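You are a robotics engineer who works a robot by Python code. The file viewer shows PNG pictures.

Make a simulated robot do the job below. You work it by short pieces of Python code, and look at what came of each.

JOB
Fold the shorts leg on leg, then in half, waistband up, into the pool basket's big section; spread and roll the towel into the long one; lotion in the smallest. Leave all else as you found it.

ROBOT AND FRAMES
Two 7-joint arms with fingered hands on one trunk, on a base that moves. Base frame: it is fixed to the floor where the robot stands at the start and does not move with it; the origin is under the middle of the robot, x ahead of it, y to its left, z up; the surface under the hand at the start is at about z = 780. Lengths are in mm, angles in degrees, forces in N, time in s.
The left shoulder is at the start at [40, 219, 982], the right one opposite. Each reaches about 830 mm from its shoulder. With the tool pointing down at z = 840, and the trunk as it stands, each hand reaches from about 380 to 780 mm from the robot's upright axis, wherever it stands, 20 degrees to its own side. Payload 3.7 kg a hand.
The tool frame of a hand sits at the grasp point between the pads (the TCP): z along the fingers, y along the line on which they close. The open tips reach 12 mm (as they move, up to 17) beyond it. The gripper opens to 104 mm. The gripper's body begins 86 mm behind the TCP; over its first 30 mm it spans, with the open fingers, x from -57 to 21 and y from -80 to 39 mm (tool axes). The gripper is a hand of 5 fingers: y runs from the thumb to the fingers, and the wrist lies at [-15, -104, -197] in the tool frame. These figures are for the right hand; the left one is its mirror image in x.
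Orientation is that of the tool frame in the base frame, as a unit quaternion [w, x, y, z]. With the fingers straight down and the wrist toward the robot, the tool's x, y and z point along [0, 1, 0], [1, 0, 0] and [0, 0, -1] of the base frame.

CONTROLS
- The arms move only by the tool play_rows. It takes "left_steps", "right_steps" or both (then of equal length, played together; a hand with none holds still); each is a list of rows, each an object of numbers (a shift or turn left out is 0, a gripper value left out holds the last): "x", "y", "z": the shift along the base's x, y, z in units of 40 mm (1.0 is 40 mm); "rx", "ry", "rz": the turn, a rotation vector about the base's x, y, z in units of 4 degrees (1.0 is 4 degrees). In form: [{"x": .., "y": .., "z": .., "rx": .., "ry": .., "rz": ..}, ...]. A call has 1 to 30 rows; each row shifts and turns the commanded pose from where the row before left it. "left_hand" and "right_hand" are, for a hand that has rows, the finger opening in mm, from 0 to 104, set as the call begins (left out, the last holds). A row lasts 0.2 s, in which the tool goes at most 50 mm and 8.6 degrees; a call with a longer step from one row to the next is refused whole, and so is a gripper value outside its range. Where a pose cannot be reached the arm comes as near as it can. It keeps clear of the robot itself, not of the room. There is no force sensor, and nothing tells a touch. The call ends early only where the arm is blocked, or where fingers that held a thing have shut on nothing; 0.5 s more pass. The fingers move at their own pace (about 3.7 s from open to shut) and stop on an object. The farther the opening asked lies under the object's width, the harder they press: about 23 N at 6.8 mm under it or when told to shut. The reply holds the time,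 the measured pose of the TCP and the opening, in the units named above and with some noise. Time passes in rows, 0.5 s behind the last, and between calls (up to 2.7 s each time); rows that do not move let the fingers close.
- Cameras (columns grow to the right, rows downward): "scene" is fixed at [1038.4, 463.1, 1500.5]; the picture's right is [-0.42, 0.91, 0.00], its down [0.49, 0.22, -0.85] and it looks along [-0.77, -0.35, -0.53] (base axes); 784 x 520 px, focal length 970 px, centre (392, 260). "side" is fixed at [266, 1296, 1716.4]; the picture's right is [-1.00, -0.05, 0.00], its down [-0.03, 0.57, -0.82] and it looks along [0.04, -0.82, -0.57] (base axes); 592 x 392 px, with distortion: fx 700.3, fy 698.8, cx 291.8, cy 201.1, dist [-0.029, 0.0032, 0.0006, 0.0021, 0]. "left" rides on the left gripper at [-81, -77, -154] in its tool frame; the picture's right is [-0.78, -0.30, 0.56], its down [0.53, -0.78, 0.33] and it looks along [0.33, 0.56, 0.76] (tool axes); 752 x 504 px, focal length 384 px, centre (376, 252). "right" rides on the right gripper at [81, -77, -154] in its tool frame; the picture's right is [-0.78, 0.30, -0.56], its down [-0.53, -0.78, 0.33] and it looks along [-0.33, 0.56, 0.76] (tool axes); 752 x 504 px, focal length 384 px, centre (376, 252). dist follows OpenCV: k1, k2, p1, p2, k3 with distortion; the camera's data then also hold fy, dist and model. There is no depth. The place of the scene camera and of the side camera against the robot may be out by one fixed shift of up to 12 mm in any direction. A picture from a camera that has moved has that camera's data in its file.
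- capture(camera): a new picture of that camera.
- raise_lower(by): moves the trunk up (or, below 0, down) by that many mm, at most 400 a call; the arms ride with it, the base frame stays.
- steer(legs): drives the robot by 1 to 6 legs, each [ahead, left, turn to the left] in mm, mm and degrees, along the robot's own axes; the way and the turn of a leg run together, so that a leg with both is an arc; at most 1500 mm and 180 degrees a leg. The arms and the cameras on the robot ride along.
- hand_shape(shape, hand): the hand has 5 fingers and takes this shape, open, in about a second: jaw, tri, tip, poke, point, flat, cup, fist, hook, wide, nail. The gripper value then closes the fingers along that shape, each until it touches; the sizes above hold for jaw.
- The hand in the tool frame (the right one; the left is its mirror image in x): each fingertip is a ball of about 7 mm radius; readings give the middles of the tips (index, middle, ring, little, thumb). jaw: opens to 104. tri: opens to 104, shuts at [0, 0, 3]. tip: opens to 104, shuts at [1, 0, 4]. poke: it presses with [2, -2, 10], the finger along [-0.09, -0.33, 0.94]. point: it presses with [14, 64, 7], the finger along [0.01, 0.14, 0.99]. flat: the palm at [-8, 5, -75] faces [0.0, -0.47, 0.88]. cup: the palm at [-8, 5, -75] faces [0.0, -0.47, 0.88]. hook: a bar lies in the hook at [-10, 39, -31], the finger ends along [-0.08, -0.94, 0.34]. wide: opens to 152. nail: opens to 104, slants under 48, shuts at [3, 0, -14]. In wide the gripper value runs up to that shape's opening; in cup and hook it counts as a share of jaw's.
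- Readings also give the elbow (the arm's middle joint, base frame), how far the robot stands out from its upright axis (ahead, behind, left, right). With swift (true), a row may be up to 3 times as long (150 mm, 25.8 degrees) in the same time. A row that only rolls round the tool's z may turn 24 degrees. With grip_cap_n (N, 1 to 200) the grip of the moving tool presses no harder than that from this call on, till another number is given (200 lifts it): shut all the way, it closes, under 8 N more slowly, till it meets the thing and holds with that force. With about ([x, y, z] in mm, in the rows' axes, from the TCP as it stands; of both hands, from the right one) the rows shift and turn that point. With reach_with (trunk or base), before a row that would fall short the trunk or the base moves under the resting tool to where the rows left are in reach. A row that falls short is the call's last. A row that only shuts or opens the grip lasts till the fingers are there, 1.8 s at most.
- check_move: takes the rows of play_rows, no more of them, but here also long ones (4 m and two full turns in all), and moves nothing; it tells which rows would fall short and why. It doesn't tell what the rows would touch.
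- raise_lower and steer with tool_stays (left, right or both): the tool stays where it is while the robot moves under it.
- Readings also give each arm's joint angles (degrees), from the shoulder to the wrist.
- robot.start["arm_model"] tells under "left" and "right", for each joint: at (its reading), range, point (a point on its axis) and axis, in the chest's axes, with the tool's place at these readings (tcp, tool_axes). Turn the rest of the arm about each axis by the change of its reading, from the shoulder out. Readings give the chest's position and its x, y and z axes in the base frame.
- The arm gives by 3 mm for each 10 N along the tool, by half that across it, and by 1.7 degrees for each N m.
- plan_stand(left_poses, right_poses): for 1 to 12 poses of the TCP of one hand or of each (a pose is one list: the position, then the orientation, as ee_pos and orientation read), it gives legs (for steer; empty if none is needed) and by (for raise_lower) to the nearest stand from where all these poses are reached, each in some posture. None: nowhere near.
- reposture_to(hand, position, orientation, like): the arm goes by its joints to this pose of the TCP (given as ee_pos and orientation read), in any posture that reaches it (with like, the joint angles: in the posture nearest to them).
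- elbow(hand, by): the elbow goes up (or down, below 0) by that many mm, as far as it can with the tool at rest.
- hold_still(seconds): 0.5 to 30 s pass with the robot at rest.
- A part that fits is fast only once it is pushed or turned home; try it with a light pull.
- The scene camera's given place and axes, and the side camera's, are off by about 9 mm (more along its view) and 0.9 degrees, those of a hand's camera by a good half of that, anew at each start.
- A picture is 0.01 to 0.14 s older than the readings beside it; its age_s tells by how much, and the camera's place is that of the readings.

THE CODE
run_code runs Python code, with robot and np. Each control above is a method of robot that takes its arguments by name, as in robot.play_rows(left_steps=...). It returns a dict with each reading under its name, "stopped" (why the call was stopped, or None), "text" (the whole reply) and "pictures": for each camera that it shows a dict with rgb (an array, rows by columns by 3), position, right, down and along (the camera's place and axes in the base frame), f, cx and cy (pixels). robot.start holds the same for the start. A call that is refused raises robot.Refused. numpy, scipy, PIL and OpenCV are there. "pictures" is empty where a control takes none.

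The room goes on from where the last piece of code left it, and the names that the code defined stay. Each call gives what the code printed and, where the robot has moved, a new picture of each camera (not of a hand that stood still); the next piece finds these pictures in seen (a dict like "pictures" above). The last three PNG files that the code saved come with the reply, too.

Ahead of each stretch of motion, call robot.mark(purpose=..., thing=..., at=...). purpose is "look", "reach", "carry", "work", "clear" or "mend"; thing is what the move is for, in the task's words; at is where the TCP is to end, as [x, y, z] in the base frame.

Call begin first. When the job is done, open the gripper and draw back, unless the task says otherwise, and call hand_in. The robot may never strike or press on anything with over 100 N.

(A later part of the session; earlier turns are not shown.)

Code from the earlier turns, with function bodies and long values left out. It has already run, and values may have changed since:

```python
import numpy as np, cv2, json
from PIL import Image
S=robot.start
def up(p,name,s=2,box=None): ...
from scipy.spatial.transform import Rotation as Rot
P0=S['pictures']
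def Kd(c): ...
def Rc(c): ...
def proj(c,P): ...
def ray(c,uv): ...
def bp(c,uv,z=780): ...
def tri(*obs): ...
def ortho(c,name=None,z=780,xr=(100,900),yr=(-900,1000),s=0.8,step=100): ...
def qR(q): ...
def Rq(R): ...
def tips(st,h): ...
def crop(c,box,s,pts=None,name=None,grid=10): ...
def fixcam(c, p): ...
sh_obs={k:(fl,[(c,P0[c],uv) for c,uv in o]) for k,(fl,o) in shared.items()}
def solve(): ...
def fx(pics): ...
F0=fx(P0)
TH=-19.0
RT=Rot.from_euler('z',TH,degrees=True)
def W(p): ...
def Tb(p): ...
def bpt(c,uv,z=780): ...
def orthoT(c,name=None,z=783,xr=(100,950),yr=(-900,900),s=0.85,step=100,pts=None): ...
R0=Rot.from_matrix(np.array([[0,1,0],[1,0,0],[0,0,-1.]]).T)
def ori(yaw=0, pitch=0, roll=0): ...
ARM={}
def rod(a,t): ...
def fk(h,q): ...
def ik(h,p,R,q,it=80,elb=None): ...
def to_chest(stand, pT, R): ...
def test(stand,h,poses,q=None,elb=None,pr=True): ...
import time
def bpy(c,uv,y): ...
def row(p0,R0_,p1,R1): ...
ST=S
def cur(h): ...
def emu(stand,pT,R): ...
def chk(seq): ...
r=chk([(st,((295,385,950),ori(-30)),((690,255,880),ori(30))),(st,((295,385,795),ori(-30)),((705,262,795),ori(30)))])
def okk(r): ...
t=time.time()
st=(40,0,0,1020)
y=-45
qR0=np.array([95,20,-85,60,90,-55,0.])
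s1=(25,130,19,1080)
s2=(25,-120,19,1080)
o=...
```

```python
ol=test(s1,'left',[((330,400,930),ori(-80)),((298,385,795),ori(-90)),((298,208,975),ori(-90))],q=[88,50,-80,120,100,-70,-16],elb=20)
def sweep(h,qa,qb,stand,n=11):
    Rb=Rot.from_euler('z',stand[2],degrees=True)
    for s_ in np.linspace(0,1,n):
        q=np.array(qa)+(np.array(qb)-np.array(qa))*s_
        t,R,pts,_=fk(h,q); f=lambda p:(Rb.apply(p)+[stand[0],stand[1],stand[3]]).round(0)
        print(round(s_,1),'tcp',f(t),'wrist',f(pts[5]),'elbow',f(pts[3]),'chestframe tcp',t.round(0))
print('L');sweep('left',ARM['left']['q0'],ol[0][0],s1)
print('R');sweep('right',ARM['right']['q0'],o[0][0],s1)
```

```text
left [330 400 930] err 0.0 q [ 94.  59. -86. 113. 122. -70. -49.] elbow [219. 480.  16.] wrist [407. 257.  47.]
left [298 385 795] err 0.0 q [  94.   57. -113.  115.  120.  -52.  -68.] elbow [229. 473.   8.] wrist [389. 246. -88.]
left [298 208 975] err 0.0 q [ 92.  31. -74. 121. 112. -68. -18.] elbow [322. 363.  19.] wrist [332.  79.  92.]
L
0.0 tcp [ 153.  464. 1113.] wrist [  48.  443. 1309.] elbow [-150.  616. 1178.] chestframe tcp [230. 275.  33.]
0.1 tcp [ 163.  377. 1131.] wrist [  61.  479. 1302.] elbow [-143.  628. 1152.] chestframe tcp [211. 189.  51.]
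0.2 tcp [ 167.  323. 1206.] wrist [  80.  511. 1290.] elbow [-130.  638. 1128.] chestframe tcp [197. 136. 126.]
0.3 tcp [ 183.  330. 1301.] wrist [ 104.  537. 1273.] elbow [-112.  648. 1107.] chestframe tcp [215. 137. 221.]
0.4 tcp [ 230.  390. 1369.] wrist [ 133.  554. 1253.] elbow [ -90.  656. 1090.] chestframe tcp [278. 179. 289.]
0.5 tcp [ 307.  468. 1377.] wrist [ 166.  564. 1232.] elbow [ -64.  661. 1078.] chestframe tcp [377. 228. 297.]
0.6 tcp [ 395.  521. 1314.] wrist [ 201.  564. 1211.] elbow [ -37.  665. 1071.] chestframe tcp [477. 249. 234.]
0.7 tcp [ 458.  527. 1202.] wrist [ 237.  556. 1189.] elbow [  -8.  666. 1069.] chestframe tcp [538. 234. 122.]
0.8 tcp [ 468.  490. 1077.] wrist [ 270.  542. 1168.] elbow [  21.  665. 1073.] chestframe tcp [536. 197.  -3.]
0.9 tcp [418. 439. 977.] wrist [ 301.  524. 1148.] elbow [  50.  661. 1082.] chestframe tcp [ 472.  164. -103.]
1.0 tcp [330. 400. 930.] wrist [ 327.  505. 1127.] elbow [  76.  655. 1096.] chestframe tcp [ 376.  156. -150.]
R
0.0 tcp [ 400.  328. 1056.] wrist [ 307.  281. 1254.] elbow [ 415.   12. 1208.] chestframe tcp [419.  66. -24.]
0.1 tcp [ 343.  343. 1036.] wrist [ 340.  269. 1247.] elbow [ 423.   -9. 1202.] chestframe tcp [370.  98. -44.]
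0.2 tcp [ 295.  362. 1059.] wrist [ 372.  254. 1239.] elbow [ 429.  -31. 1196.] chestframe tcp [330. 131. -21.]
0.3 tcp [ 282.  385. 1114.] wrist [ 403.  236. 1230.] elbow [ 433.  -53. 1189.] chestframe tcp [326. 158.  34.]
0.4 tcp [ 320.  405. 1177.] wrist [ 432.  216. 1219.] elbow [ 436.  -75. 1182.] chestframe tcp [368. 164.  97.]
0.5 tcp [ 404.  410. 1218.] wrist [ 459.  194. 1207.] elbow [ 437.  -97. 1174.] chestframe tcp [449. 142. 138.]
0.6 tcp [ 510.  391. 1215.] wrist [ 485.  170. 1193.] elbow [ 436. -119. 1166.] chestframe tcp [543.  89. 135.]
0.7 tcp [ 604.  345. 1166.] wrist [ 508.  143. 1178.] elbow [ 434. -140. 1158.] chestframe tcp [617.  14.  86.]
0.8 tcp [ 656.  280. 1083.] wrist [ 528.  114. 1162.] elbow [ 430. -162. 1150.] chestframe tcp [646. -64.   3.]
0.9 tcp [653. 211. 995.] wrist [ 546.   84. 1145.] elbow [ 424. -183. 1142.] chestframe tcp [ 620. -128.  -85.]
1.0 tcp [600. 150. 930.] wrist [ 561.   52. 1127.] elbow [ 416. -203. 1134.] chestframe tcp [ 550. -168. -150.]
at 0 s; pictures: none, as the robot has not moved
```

```python
LOG=[]
def stand():
    x,y,hd=ST['robot x, y, heading']; p=Tb([x,y,0]); return (round(p[0],1),round(p[1],1),round(hd-TH,1),ST['chest position'][2])
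def ypr(R):
    e=(RT.inv()*R*R0.inv()).as_euler('ZXY',degrees=True); return np.array([e[0],-e[2],e[1]]).round(1)
def upd(r,pr=True):
    global ST
    if 'left_ee_pos' in r: ST=r
    LOG.append(r)
    if pr: show()
    if r.get('stopped'): print('STOPPED:',r['stopped'])
    return r
def show():
    for h in('left','right'):
        print(h,'T',Tb(ST[h+'_ee_pos']).round(1),'ypr',ypr(qR(ST[h+'_orientation'])),'grip',ST[h+'_grip_width'],'q',np.round(ST[h+'_joint angles']),'elb',Tb(ST[h+'_elbow']).round(0))
    print('t',ST['t'],'stand',stand())
def mark(purpose,thing,pT): robot.mark(purpose=purpose,thing=thing,at=[float(v) for v in W(pT)])
def leg_to(a,b,hd):
    s=stand(); d=Rot.from_euler('z',-s[2],degrees=True).apply([a-s[0],b-s[1],0]); return [float(d[0]),float(d[1]),float(hd-s[2])]
CMD={}
def repo(h,pT,R,like):
    r=robot.reposture_to(hand=h,position=[float(v) for v in W(pT)],orientation=Rq(R),like=[float(v) for v in like])
    CMD[h]=(np.array(pT,float),R); return upd(r)
mark('reach','shorts',(705,262,795))
upd(robot.raise_lower(by=100))
upd(robot.steer(legs=[leg_to(25,130,19.1)]))
st=stand()
pR=((675,235,890),ori(75,0,-8)); pL=((310,395,930),ori(-88))
qR_=test(st,'right',[pR],q=qR0,elb=60)[0][0]; qL_=test(st,'left',[pL],q=[88,50,-80,120,100,-70,-16],elb=30)[0][0]
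repo('right',*pR,qR_)
mark('reach','shorts',(298,385,795))
repo('left',*pL,qL_)
```

```text
left T [ 127.   338.5 1112. ] ypr [19.   0.5 -0.2] grip 103.6 q [  36.  108.   28.  139.  -59.   93. -126.] elb [-176.  488. 1177.]
right T [ 374.6  202.4 1055.4] ypr [19.2 -0.5 -0.3] grip 103.6 q [ 113.    7.  -81.  100. -102.  100.  -89.] elb [ 389. -117. 1210.]
t 1.8 stand (np.float64(-3.4), np.float64(0.9), 19.1, 1081.5)
left T [ 154.6  468.1 1112.5] ypr [19.   0.5 -0.2] grip 103.6 q [  36.  108.   28.  139.  -59.   93. -126.] elb [-148.  617. 1178.]
right T [ 402.7  331.7 1056.5] ypr [19.2 -0.4 -0.4] grip 103.6 q [ 113.    7.  -81.  100. -102.  100.  -89.] elb [ 417.   14. 1210.]
t 3.7 stand (np.float64(32.0), np.float64(129.4), 18.9, 1081.9)
right [675 235 890] err 0.0 q [ 100.   26. -109.   66.  113.  -44.  -26.] elbow [ 329. -345.   47.] wrist [ 574. -188.    5.]
left [310 395 930] err 0.0 q [ 98.  61. -91. 116. 126. -71. -56.] elbow [210. 485.  24.] wrist [394. 257.  45.]
left T [ 155.4  468.3 1112.5] ypr [19.   0.5 -0.2] grip 103.6 q [  36.  107.   28.  139.  -59.   93. -126.] elb [-148.  619. 1176.]
right T [674.6 235.1 890.1] ypr [75.2 -0.1 -8.2] grip 104.0 q [  98.   27. -103.   65.  108.  -47.  -26.] elb [ 452.  -92. 1116.]
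t 9.6 stand (np.float64(32.1), np.float64(129.3), 18.9, 1081.4)
left T [310.2 395.2 929.9] ypr [-87.9   0.1   0.1] grip 103.6 q [100.  60. -93. 116. 127. -70. -56.] elb [  72.  657. 1112.]
right T [675.6 234.8 889.9] ypr [75.2 -0.1 -8.2] grip 104.0 q [  98.   28. -104.   65.  108.  -47.  -26.] elb [ 452.  -92. 1117.]
t 15.1 stand (np.float64(32.1), np.float64(129.3), 18.9, 1082.7)
at 15 s; pictures: scene, right, left, side
```

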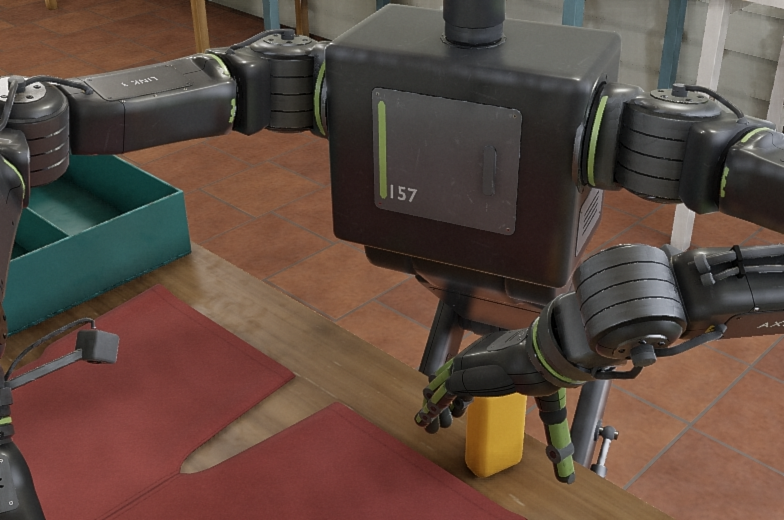

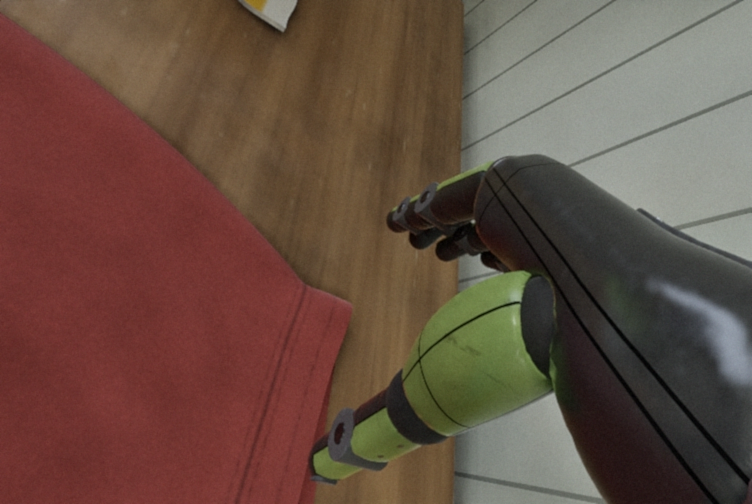

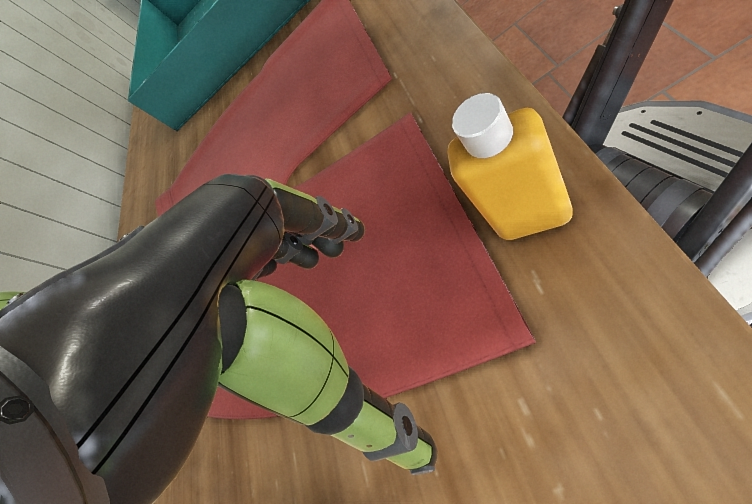

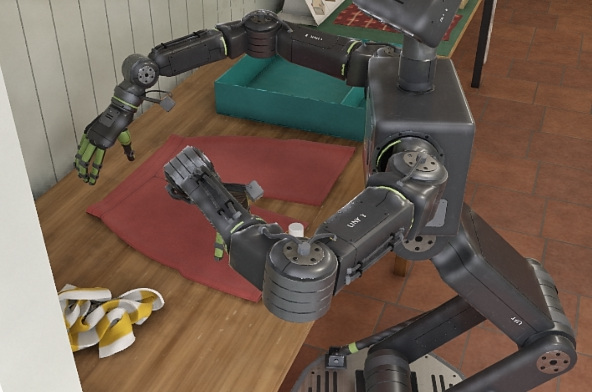

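```python
P1=dict(seen)
sh_obs['hemLo'][1].append(('left',P1['left'],(535,341)))
sh_obs['hemLi'][1].append(('left',P1['left'],(412,114)))
sh_obs['hemRi'][1].append(('left',P1['left'],(390.5,78)))
sh_obs['waistL'][1].append(('right',P1['right'],(350,303)))
sh_obs['cap'][1].append(('left',P1['left'],(477,115)))
sh_obs['hemRo']=(1,[('scene',P1['scene'],(159,283.5)),('side',P1['side'],(355,146))])
sh_obs['bskFar']=(0,[('left',P1['left'],(177,130.5)),('side',P1['side'],(215.5,112))])
sh_obs['bskFarTop']=(0,[('left',P1['left'],(129.5,100)),('side',P1['side'],(214.5,81.5))])
sh_obs['twl']=(0,[('right',P1['right'],(284,31)),('left',P0['left'],(361,73)),('side',P0['side'],(67.5,284))])
sh_obs['waistL']=(0,sh_obs['waistL'][1])
CAL=solve(); F0=fx(P0);F1=fx(P1)
a=orthoT(F1['left'],xr=(150,500),yr=(150,500),s=2,step=50);b=orthoT(F1['right'],xr=(500,850),yr=(100,450),s=2,step=50)
Image.fromarray(np.hstack([a,b])).save('o1.png')
crop(P1['left'],(400,200,600,400),5,None,'a.png');crop(P1['right'],(200,220,400,420),5,None,'b.png')
```

```text
cost 40.44490651506267 z 782.2887325716752
side [ 0.08 -0.08  0.17  4.08 -2.03 18.27]
scene [-0.73  1.22 -0.18 10.51 -4.96  4.37]
left [-0.43 -0.84 -0.57  1.04  1.59 -2.16]
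right [0.2  0.38 0.02 1.43 2.57 8.83]
hemLo [380.2 294.5 783.3]
hemLi [282.9  27.2 781.9]
hemRi [260.9 -38.3 782.1]
crotch [448.4 -70.3 782.1]
waistL [782.3  22.3 790. ]
notchR [ 353.5 -344.7  781.5]
notchL [540.9 203.8 782.3]
cap [304.7 226.7 918.1]
divTop [ 208.8 -415.3  856.1]
hemRo [ 167.6 -310.9  782.9]
bskFar [ 553.4 -446.5  803.4]
bskFarTop [ 551.9 -452.   893.4]
twl [751.  261.3 785.1]
[ 1.   1.8  0.4  1.3  0.4 -0.7  0.5 -0.6  0.3  0.1  0.4  0.2  0.8 -0.
  1.1  0.5  0.5  0.9  0.3 -0.6  0.2 -0.8  0.3 -0.8 -0.2 -0.1 -0.8  1.6
 -1.1  1.1 -1.3  1.9  0.2 -0.2 -0.1  0.7 -0.4  0.1 -0.5  0.6  0.1  0.
  0.3 -0.9  0.7 -5.   1.7  0.6 -0.4  0.5 -0.9 -0.2  0.2 -0.2 -0.9  0.2
 -0.7 -0.2  0.6 -2.1 -0.1 -1.4 -0.3 -0.2 -0.3  1.8 -0.3 -0.1  0.4 -1.5
 -0.8 -0.3 -0.5  1.   0.9  0.1 -1.3  0.   1.1  0.1 -0.5 -0.9 -0.6  0.5
 -0.7  0.  -0.6 -0.2  1.9 -0.7 -1.2  0.  -1.2 -0.2 -1.1  1.3 -0.2 -0.3
  1.4 -0.9 -0.   0.  -0.  -0.   0.4 -0.5  0.4  0.5  0.7  0.1 -0.3 -0.2
  0.1  0.1 -0.3 -0.3  0.1  1.6 -0.1  0.6  2.3  0.5 -0.1]
at 15 s; pictures: o1.png, a.png, b.png
```

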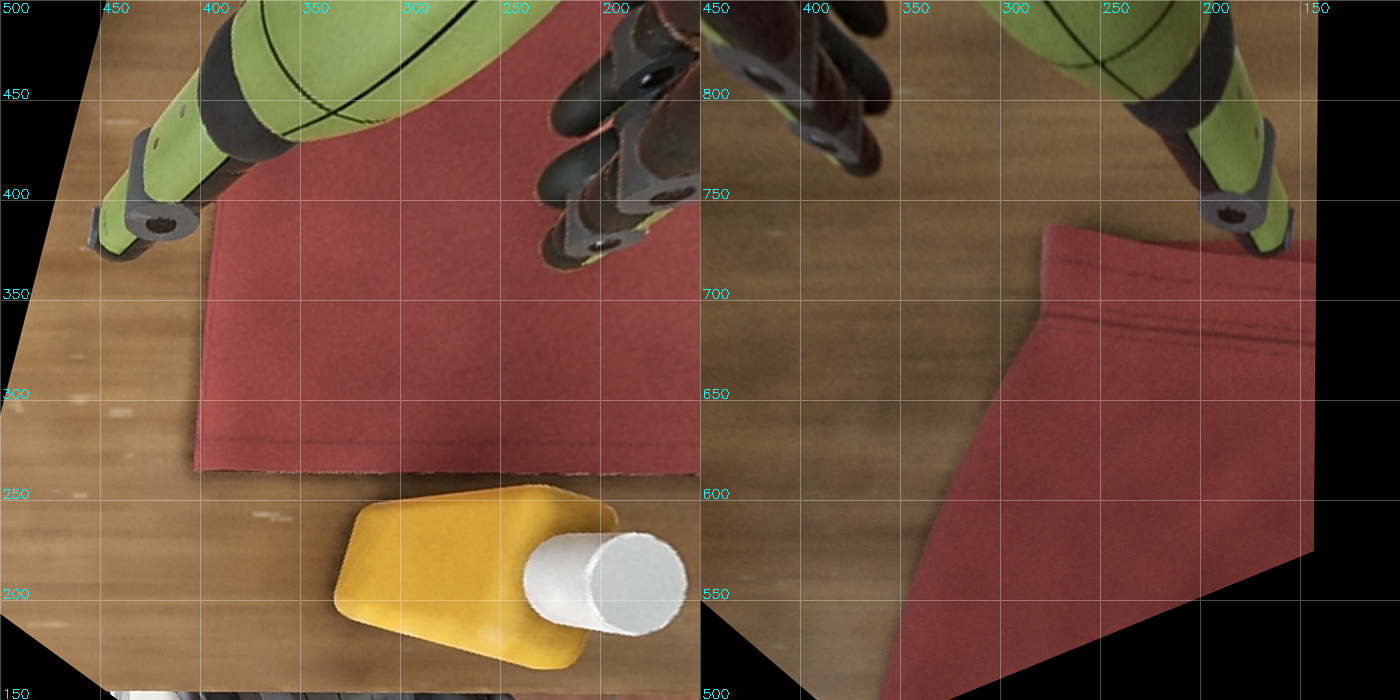

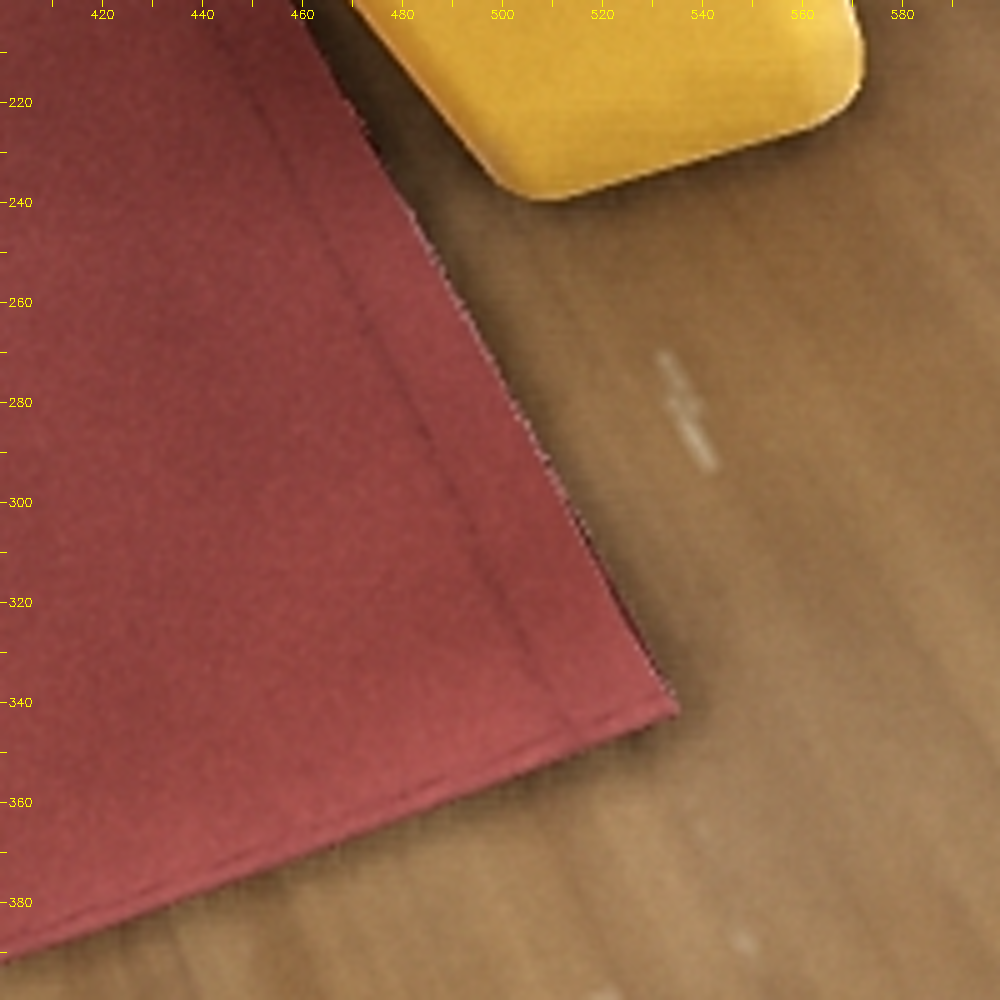

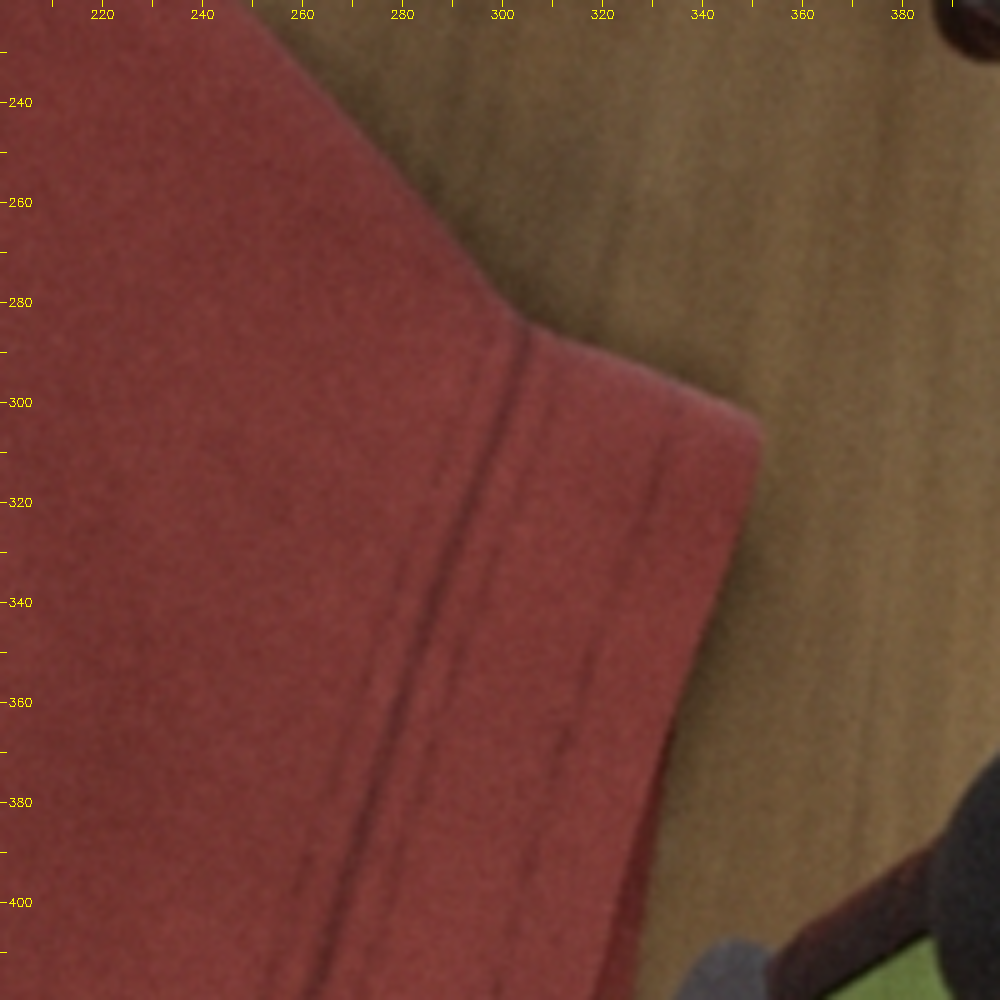

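```python
from scipy.interpolate import PchipInterpolator
from scipy.spatial.transform import Slerp
del sh_obs['bskFar'],sh_obs['bskFarTop']
import io,contextlib
with contextlib.redirect_stdout(io.StringIO()): CAL=solve()
print({k:v.round(2) for k,v in CAL.items()})
def sync(h): CMD[h]=(Tb(ST[h+'_ee_pos']),qR(ST[h+'_orientation']))
def plan(L=None,R=None,v=30,w=6,n=None,ease=True,times=None):
    # waypoints: lists of (pT,Rot or None); returns dense poses per hand
    ways={h:wp for h,wp in(('left',L),('right',R)) if wp}
    full={}
    for h,wp in ways.items():
        ps=[CMD[h][0]];Rs=[CMD[h][1]]
        for p,Rr in wp: ps.append(np.array(p,float) if p is not None else ps[-1]);Rs.append(Rr if Rr is not None else Rs[-1])
        full[h]=(np.array(ps),Rs)
    m=len(next(iter(full.values()))[0])
    seg=np.array([max(max(np.linalg.norm(ps[i+1]-ps[i])/v,np.degrees((Rs[i+1]*Rs[i].inv()).magnitude())/w,0.2) for ps,Rs in full.values()) for i in range(m-1)]) if times is None else np.array(times,float)
    tt=np.concatenate([[0],np.cumsum(seg)]);N=n or int(np.ceil(tt[-1]*(1.25 if ease else 1)))+(1 if ease else 0)
    while True:
        u=np.linspace(0,1,N+1)
        if ease:
            uu=np.linspace(0,1,401);vel=np.minimum(1,np.minimum(uu,1-uu)/0.2+0.15);cs=np.concatenate([[0],np.cumsum((vel[1:]+vel[:-1])/2)]);u=np.interp(u,uu,cs/cs[-1])
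        s=np.clip(u*tt[-1],0,tt[-1]);out={};good=True
        for h,(ps,Rs) in full.items():
            P=PchipInterpolator(tt,ps,axis=0)(s); Q=Slerp(tt,Rot.concatenate(Rs))(s); out[h]=(P,Q)
            if np.linalg.norm(np.diff(P,axis=0),axis=1).max()>49 or np.degrees((Q[1:]*Q[:-1].inv()).magnitude()).max()>8.4: good=False
        if good: return out
        N+=1
def rows_of(P,Q): return [row(W(P[i]),Q[i],W(P[i+1]),Q[i+1]) for i in range(len(P)-1)]
def check(pl):
    kw={}
    for h,(P,Q) in pl.items():
        idx=np.unique(np.round(np.linspace(0,len(P)-1,min(len(P),31))).astype(int)); kw[h+'_steps']=rows_of(P[idx],Q[idx])
    r=robot.check_move(**kw); return okk(r),r['text'].split('\nleft fingertips')[0].split('\nright fingertips')[0]
def play(pl,gl=None,gr=None,pr=True,force=False,pad=0,**extra):
    ok,txt=check(pl)
    if not ok:
        print('CHECK:',txt)
        if not force: raise RuntimeError('not in reach')
    rows={h:rows_of(P,Q)+[dict(x=0.0)]*pad for h,(P,Q) in pl.items()};N=len(next(iter(rows.values())))
    for i in range(0,N,30):
        kw={h+'_steps':rw[i:i+30] for h,rw in rows.items()}
        if i==0:
            if gl is not None: kw['left_hand']=gl
            if gr is not None: kw['right_hand']=gr
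        r=robot.play_rows(**kw,**extra); upd(r,False)
        if r.get('stopped'):
            print(r['text'])
            for h in pl: sync(h)
            show(); return r
    for h,(P,Q) in pl.items():
        CMD[h]=(P[-1],Q[len(P)-1])
        if pr: print(h,'meas-cmd',(Tb(ST[h+'_ee_pos'])-P[-1]).round(1),'tips z',tips(ST,h)[:,2].round(1))
    if pr: show()
    return r
def go(L=None,R=None,gl=None,gr=None,v=30,w=6,n=None,ease=True,times=None,**kw): return play(plan(L,R,v,w,n,ease,times),gl,gr,**kw)
mark('reach','shorts',(300,380,810))
r=go(L=[((302,381,808),ori(-88))],R=[((700,258,808),ori(78,0,-6))],gl=56,gr=56,n=10)
print(ST['left_fingertips'],ST['right_fingertips'])
print(r['text'])
```

```text
{'side': array([ 0.05, -0.13,  0.09,  2.83, -1.43, 18.53]), 'scene': array([-0.76,  1.2 , -0.2 , 10.17, -4.52,  4.41]), 'left': array([-0.27, -0.91, -0.4 ,  0.64,  1.04, -2.26]), 'right': array([0.19, 0.36, 0.01, 1.39, 2.59, 8.75])}
left meas-cmd [-0.4  0.3 -0.8] tips z [803.3 802.9 807.6 819.5 804.2]
right meas-cmd [-0.5  0.2  0. ] tips z [803.  805.  810.9 823.7 804.2]
left T [301.6 381.3 807.2] ypr [-87.8  -0.    0. ] grip 55.1 q [  86.   59. -100.  117.  114.  -56.  -60.] elb [  80.  656. 1066.]
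right T [699.5 258.2 808. ] ypr [78.1 -0.1 -5.8] grip 55.5 q [ 85.  17. -96.  43. 113. -48. -44.] elb [ 452.  -36. 1052.]
t 17.5 stand (np.float64(32.1), np.float64(129.3), 18.9, 1081.2)
[[-6.4, 36.2, 3.9], [10.4, 34.4, 4.3], [27.1, 35.9, -0.4], [41.8, 36.6, -12.3], [0.1, -35.4, 3.0]] [[5.8, 35.2, 4.4], [-11.4, 35.1, 4.1], [-27.6, 35.6, -0.1], [-42.4, 36.6, -11.5], [-0.5, -36.5, 3.9]]
t: 17.5
left_ee_pos: [409.3, 262.3, 807.2]
left_orientation: [0.0, 0.989, -0.146, 0.0]
left_grip_width: 55.1
left_shape: jaw
left_fingertips: [[-6.4, 36.2, 3.9], [10.4, 34.4, 4.3], [27.1, 35.9, -0.4], [41.8, 36.6, -12.3], [0.1, -35.4, 3.0]]
left_joint angles: [86.1, 58.8, -100.4, 117.3, 113.8, -56.2, -60.1]
left_elbow: [289.0, 594.0, 1066.0]
right_ee_pos: [745.5, 16.4, 808.0]
right_orientation: [0.049, 0.266, 0.963, -0.014]
right_grip_width: 55.5
right_shape: jaw
right_fingertips: [[5.8, 35.2, 4.4], [-11.4, 35.1, 4.1], [-27.6, 35.6, -0.1], [-42.4, 36.6, -11.5], [-0.5, -36.5, 3.9]]
right_joint angles: [84.9, 17.3, -96.3, 43.3, 112.6, -48.1, -44.2]
right_elbow: [416.0, -180.8, 1051.9]
left joints allow a turn about the tool's z of: [160.0, -80.0]
right joints allow a turn about the tool's z of: [20.0, -10.0]
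trunk travel left (down, up): [-319.0, 152.0]
robot x, y, heading: [72.4, 111.8, -0.1]
stands out: [740.0, 390.0, 550.0, 360.0]
chest position: [71.3, 114.2, 1081.2]
chest axes: [[1.0, 0.0002, -0.0024], [-0.0002, 1.0, -0.0008], [0.0024, 0.0008, 1.0]]
at 17 s; pictures: scene, right, left, side
```

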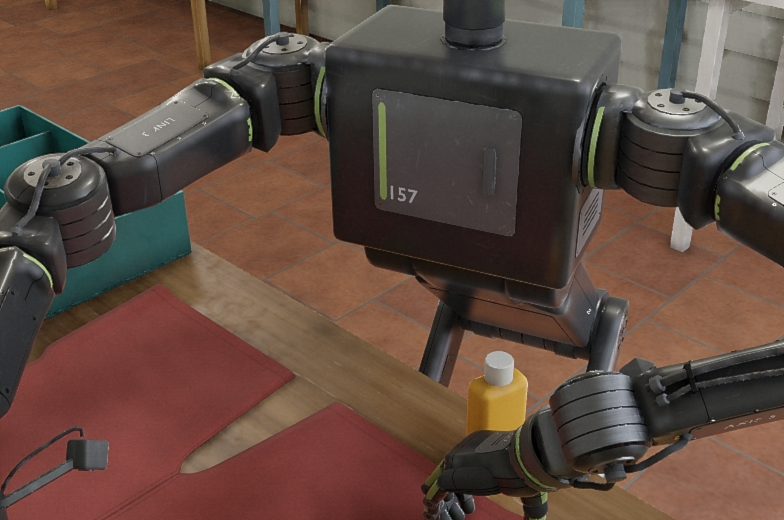

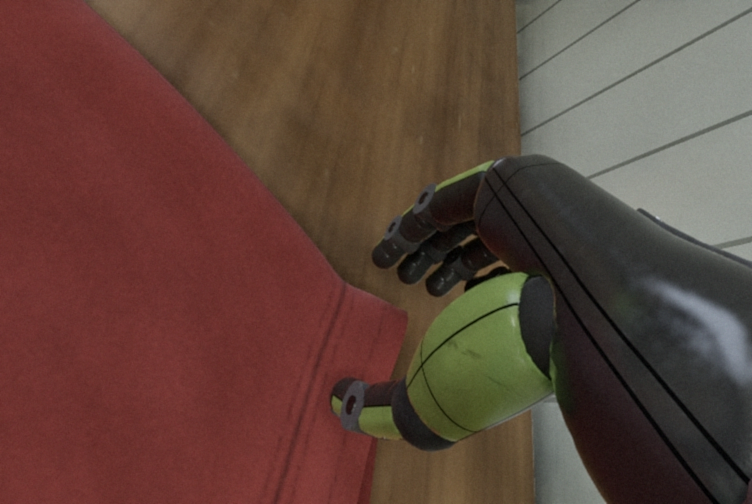

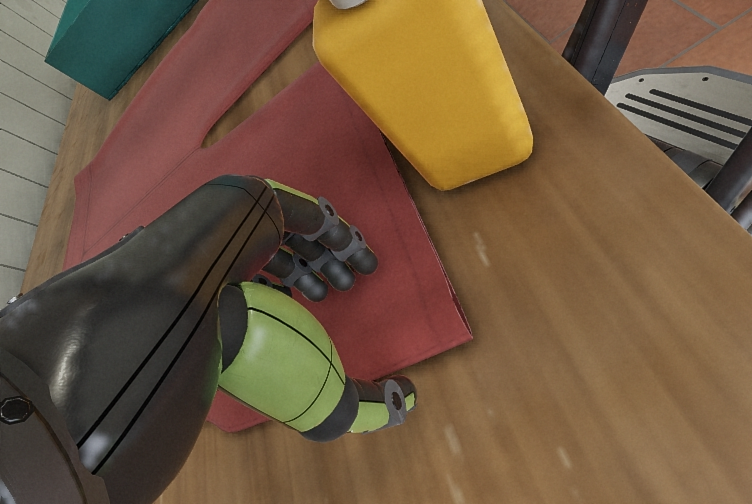

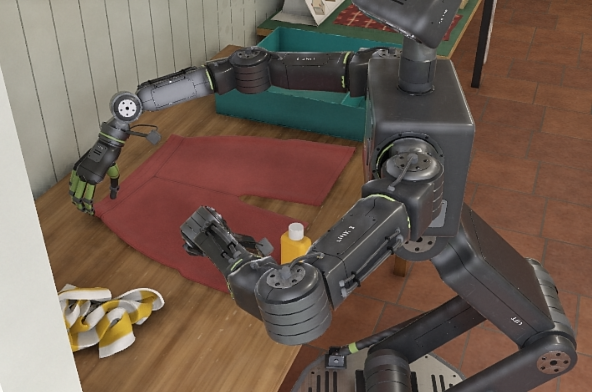

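```python
P2=dict(seen);F2=fx(P2);F1=fx(P1);F0=fx(P0)
def planez(c1,c2,xr,yr,zs=np.arange(766,800,1.0),s=1.5):
    res=[]
    for z in zs:
        a=cv2.cvtColor(orthoT(c1,z=z,xr=xr,yr=yr,s=s,step=0),cv2.COLOR_RGB2GRAY).astype(np.float32);b=cv2.cvtColor(orthoT(c2,z=z,xr=xr,yr=yr,s=s,step=0),cv2.COLOR_RGB2GRAY).astype(np.float32)
        a=cv2.GaussianBlur(a,(0,0),1)-cv2.GaussianBlur(a,(0,0),8);b=cv2.GaussianBlur(b,(0,0),1)-cv2.GaussianBlur(b,(0,0),8)
        m=4; cc=cv2.matchTemplate(a,b[m:-m,m:-m],cv2.TM_CCOEFF_NORMED); k=np.unravel_index(cc.argmax(),cc.shape)
        res.append((float(z),round(float(cc[m,m]),2),round(float(cc.max()),2),(int(k[0]-m),int(k[1]-m))))
    return res
r_=planez(F1['left'],F2['left'],(170,255),(345,450));print(sorted(r_,key=lambda x:-x[1])[:4],sorted(r_,key=lambda x:-x[2])[:4])
r_=planez(F1['right'],F2['right'],(620,760),(350,520));print(sorted(r_,key=lambda x:-x[1])[:4],sorted(r_,key=lambda x:-x[2])[:4])
p,e=tri((F1['left'],(535,341)),(F2['left'],(473,338)));print('hem corner',Tb(p),e)
p,e=tri((F1['right'],(350,303)),(F2['right'],(406,312)));print('waist corner',Tb(p),e)
p,e=tri((F1['right'],(305,284)),(F2['right'],(346,282)));print('waist seam',Tb(p),e)
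a=orthoT(F2['left'],xr=(200,400),yr=(300,500),s=3.5,step=50,pts=Tb(tips(ST,'left')));b=orthoT(F2['right'],xr=(600,800),yr=(170,370),s=3.5,step=50,pts=Tb(tips(ST,'right')))
Image.fromarray(np.hstack([a,b])).save('o1.png')
```

```text
[(772.0, 0.65, 0.7, (1, -2)), (773.0, 0.65, 0.7, (1, -1)), (774.0, 0.65, 0.69, (1, -1)), (775.0, 0.65, 0.68, (1, -1))] [(766.0, 0.62, 0.72, (1, -3)), (767.0, 0.63, 0.72, (1, -3)), (768.0, 0.63, 0.72, (1, -3)), (769.0, 0.64, 0.72, (1, -2))]
[(780.0, 0.19, 0.19, (1, 1)), (781.0, 0.19, 0.19, (1, 1)), (782.0, 0.19, 0.19, (1, 0)), (779.0, 0.18, 0.19, (1, 2))] [(766.0, 0.14, 0.21, (2, 4)), (767.0, 0.14, 0.21, (2, 4)), (768.0, 0.13, 0.21, (2, 4)), (769.0, 0.13, 0.21, (2, 4))]
hem corner [264.53889849 404.00304092 784.57899765] [0.5, 0.5]
waist corner [719.31308533 269.2445138  805.8764366 ] [0.4, 0.4]
waist seam [681.75101463 271.74758005 804.28338851] [0.5, 0.5]
at 17 s; pictures: o1.png
```

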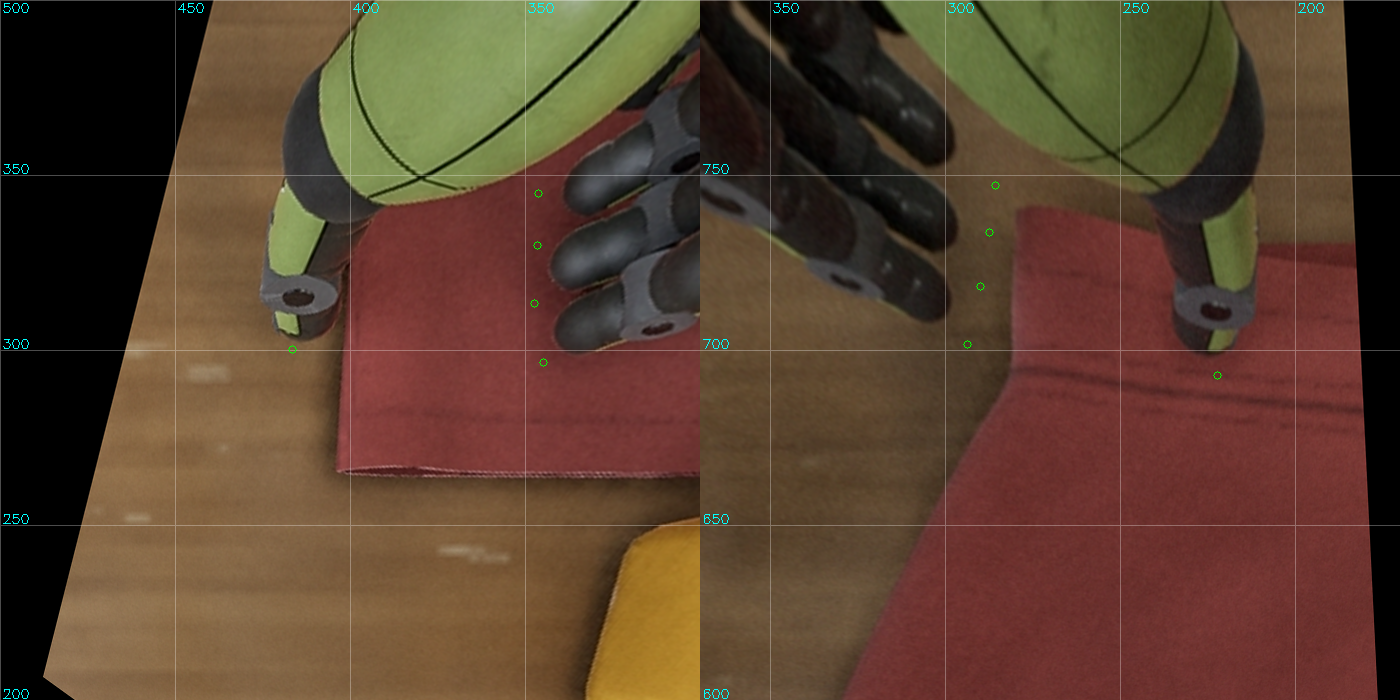

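```python
mark('reach','shorts',(302,381,790))
r=go(L=[((302,381,790),None)],R=[((692,255,790),None)],n=4)
print(ST['left_fingertips'],ST['right_fingertips'])
```

```text
left meas-cmd [ 0.2 -1.7  5.6] tips z [791.8 792.8 796.6 808.6 792. ]
right meas-cmd [-0.3  0.3  0.4] tips z [785.3 787.4 793.3 806.2 786.7]
left T [302.2 379.3 795.6] ypr [-87.9   0.9   0.1] grip 54.4 q [  84.   58. -100.  116.  114.  -55.  -62.] elb [  81.  655. 1059.]
right T [691.7 255.3 790.4] ypr [78.1 -0.1 -6. ] grip 55.5 q [ 84.  18. -99.  46. 114. -45. -43.] elb [ 452.  -42. 1048.]
t 18.8 stand (np.float64(32.1), np.float64(129.3), 18.9, 1081.4)
[[-5.6, 33.7, 4.3], [11.8, 33.2, 3.4], [27.1, 35.9, -0.4], [41.8, 36.6, -12.3], [0.1, -35.4, 3.0]] [[5.8, 35.2, 4.4], [-11.4, 35.1, 4.1], [-27.6, 35.6, -0.1], [-42.4, 36.6, -11.5], [-0.5, -36.5, 3.9]]
at 19 s; pictures: scene, right, left, side
```

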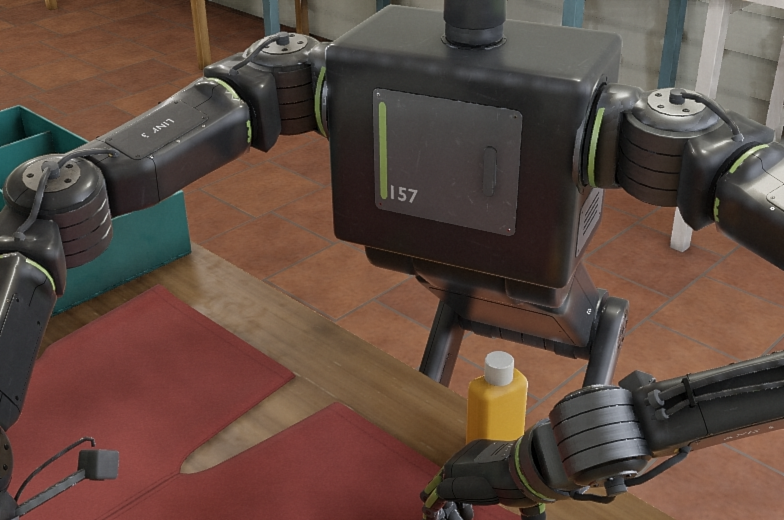

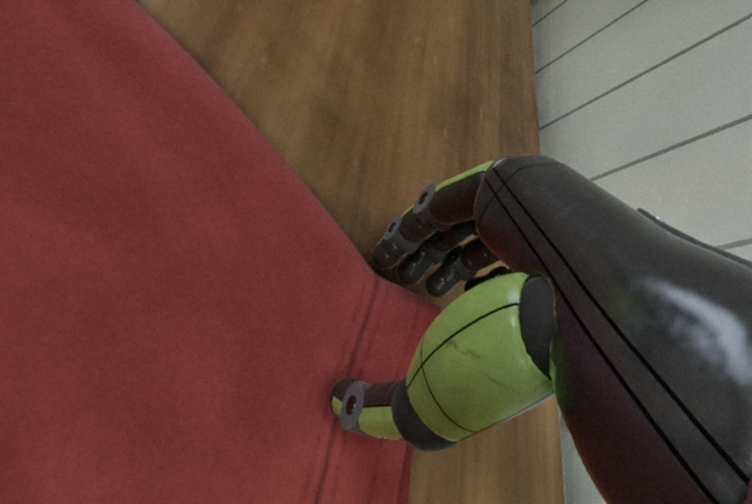

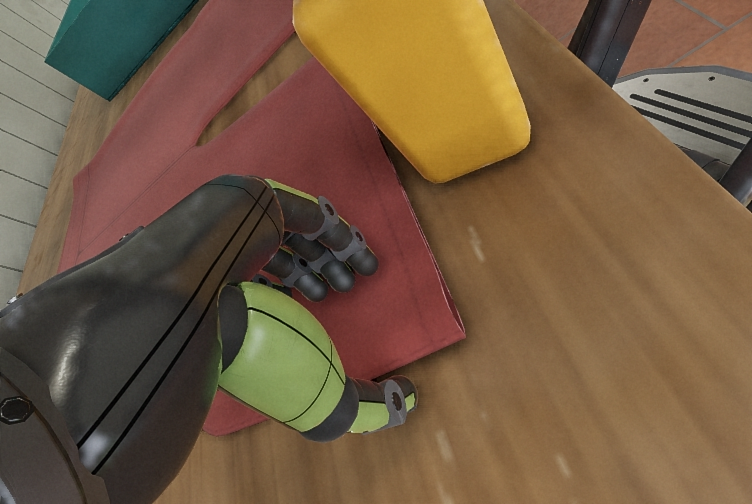

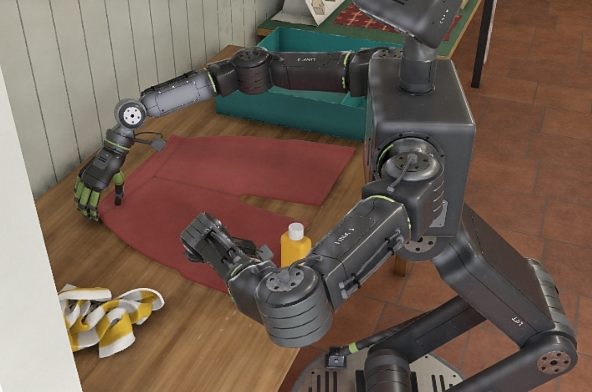

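```python
r=go(L=[((302,381,793),None)],R=[((692,255,785),None)],n=2)
print(ST['left_fingertips'],ST['right_fingertips'])
```

```text
left meas-cmd [-0.2 -0.5  3.4] tips z [792.2 793.1 797.3 809.2 793. ]
right meas-cmd [-0.   0.3  3.9] tips z [783.8 785.9 791.7 804.6 785.2]
left T [301.8 380.5 796.4] ypr [-87.8   0.7   0.1] grip 55.5 q [  86.   58. -102.  116.  114.  -54.  -62.] elb [  82.  655. 1064.]
right T [692.  255.3 788.9] ypr [78.  -0.2 -6. ] grip 55.5 q [ 84.  18. -99.  45. 114. -45. -44.] elb [ 453.  -40. 1047.]
t 19.5 stand (np.float64(32.1), np.float64(129.3), 18.9, 1081.5)
[[-5.8, 34.5, 4.6], [11.5, 33.7, 3.7], [27.1, 35.9, -0.4], [41.8, 36.6, -12.3], [0.1, -35.4, 3.0]] [[5.8, 35.2, 4.4], [-11.4, 35.1, 4.1], [-27.6, 35.6, -0.1], [-42.4, 36.6, -11.5], [-0.5, -36.5, 3.9]]
at 19 s; pictures: scene, side
```

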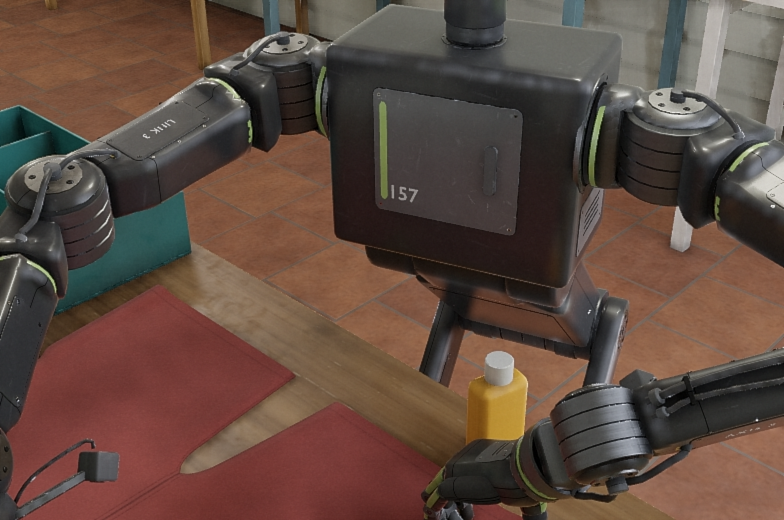

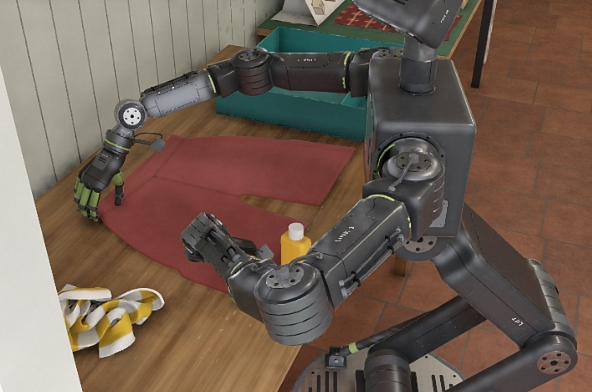

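```python
def grip(gl=None,gr=None,n=2,**kw):
    a={}
    if gl is not None: a.update(left_steps=[dict(x=0.0)]*n,left_hand=gl)
    if gr is not None: a.update(right_steps=[dict(x=0.0)]*n,right_hand=gr)
    return upd(robot.play_rows(**a,**kw))
def snap(*cs):
    out={}
    for c in cs: out.update(robot.capture(camera=c)['pictures'])
    return fx(out)
mark('work','shorts',(302,381,793))
grip(0,0,n=4)
print(ST['left_fingertips'],ST['right_fingertips'])
C=snap('left','right')
Image.fromarray(np.hstack([crop(C['left'],(250,180,550,480),2.5),crop(C['right'],(220,180,520,480),2.5)])).save('a.png')
```

```text
left T [302.9 379.3 796.1] ypr [-87.7   0.5   0.1] grip 15.5 q [  86.   58. -102.  116.  114.  -54.  -62.] elb [  83.  655. 1064.]
right T [692.2 254.1 788.4] ypr [78.  -0.2 -6. ] grip 0.0 q [ 84.  18. -99.  46. 114. -45. -44.] elb [ 453.  -40. 1047.]
t 23.2 stand (np.float64(32.1), np.float64(129.3), 18.9, 1081.4)
[[-6.1, 22.5, 3.5], [11.1, 21.8, 2.1], [27.9, 19.7, -0.4], [43.0, 22.8, -11.6], [-0.4, 7.1, 0.3]] [[6.5, -2.8, 1.9], [-7.3, -2.3, 2.7], [-28.4, 0.3, -0.4], [-43.1, 1.4, -12.3], [0.8, -17.8, 2.5]]
at 23 s; pictures: scene, right, left, side, a.png
```

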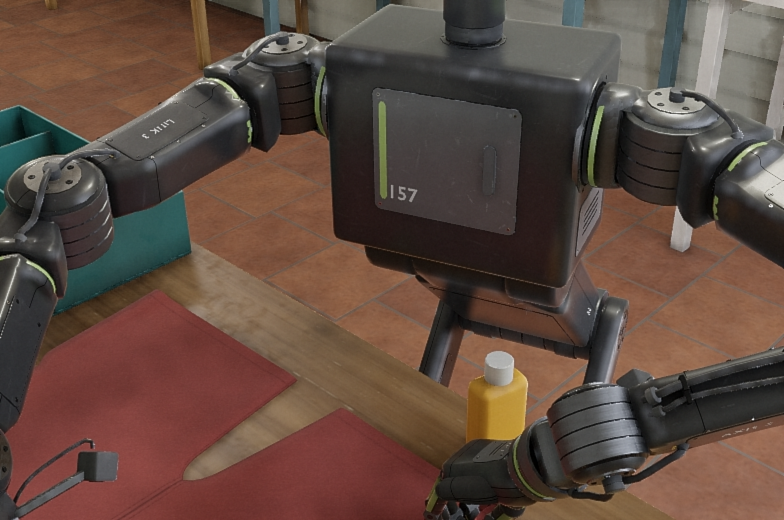

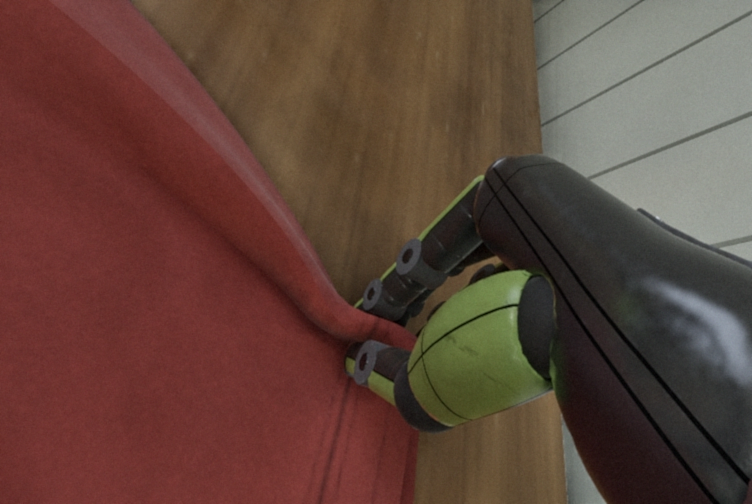

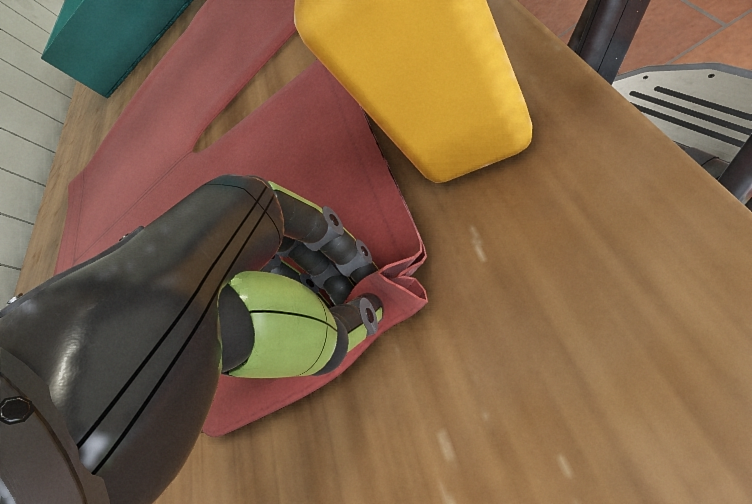

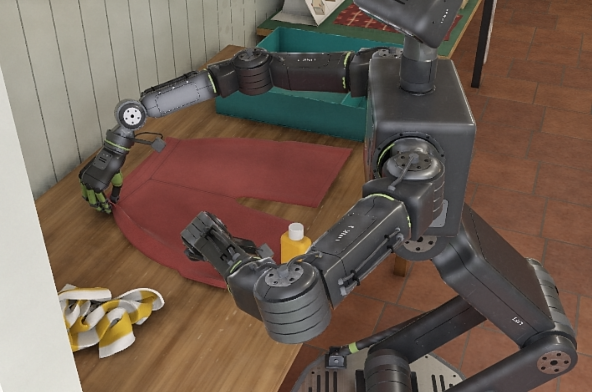

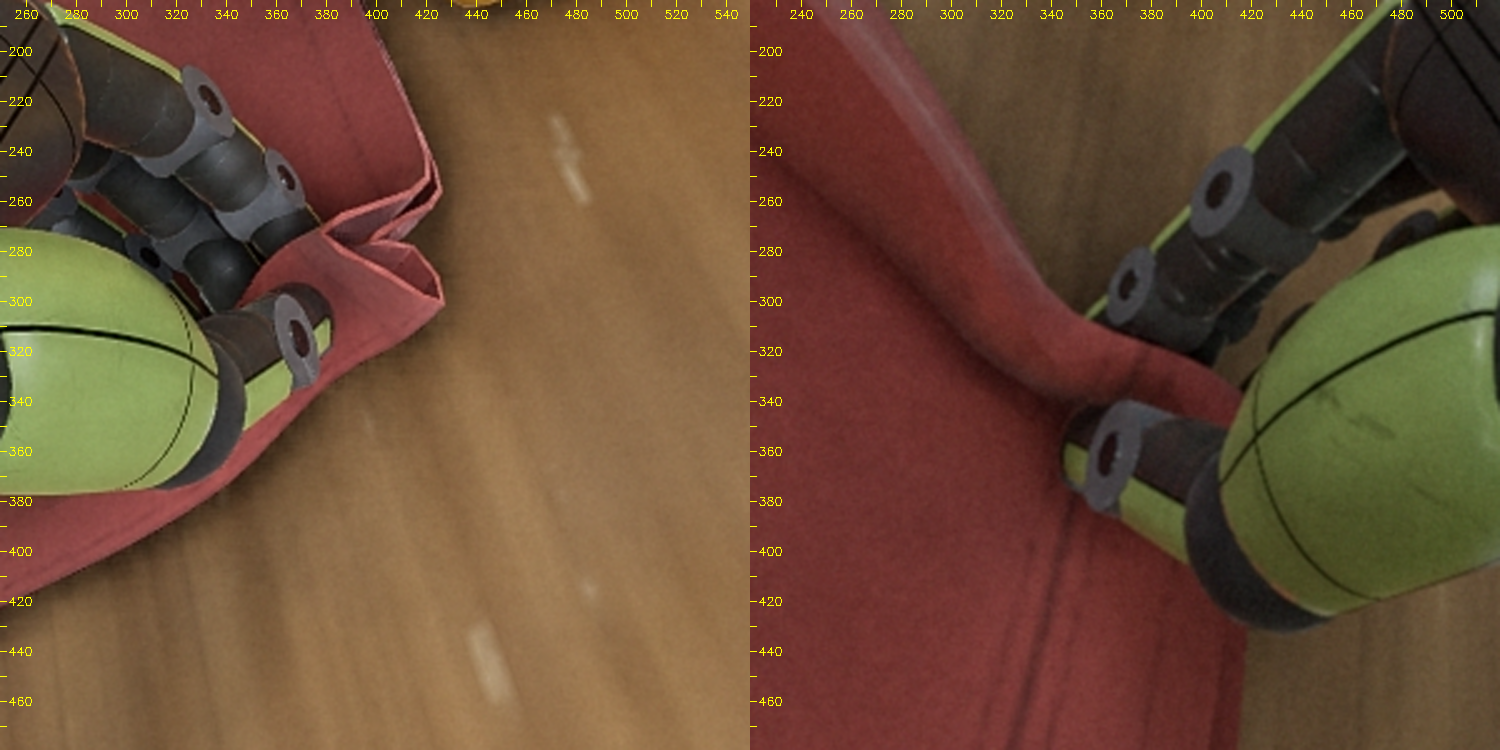

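```python
mark('work','shorts',(305,225,945))
r=go(L=[((304,362,825),None),((306,228,945),ori(-90))],R=[((692,250,805),None),((690,213,850),ori(82,5,-8))],v=22)
for b0 in(-100,-120):
    s2=(32,b0,19,1081)
    p1L=((306,228+b0-129,945),ori(-90));p1R=((690,213+b0-129,850),ori(82,5,-8))
    print(b0,chk([(s2,p1L,p1R),(s2,((304,-120,880),ori(-92,-10)),((690,-55,825),ori(88,15,-10))),(s2,((302,-195,815),ori(-92,-20)),((690,-75,805),ori(92,25,-14)))])['text'][:300])
```

```text
left meas-cmd [-0.1 -0.5 -0.2] tips z [941.4 942.6 944.5 956.3 946.1]
right meas-cmd [ 0.3 -0.5 -0.4] tips z [845.6 847.7 853.8 867.6 845.5]
left T [305.9 227.5 944.8] ypr [-90.1  -0.2  -0. ] grip 15.5 q [104.  35. -93. 122. 119. -55. -28.] elb [ 188.  593. 1148.]
right T [690.3 212.5 849.6] ypr [81.9  4.9 -7.7] grip 0.0 q [ 88.  31. -95.  60. 115. -46. -47.] elb [ 452. -111. 1070.]
t 27.0 stand (np.float64(32.1), np.float64(129.3), 18.9, 1081.9)
-100 every row is in reach
left fingertips at the last pose, as now bent (base frame): [[283.0, -80.0, 804.0], [299.0, -86.0, 806.0], [314.0, -91.0, 809.0], [327.0, -103.0, 819.0], [292.0, -71.0, 814.0]]
right fingertips at the last pose, as now bent (base frame): [[696.0, -76.0, 800.0], [709.0, -79.0, 8
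-120 every row is in reach
left fingertips at the last pose, as now bent (base frame): [[289.0, -61.0, 804.0], [305.0, -67.0, 806.0], [321.0, -72.0, 809.0], [333.0, -84.0, 819.0], [298.0, -52.0, 814.0]]
right fingertips at the last pose, as now bent (base frame): [[703.0, -57.0, 800.0], [716.0, -60.0, 80
at 27 s; pictures: scene, right, left, side
```

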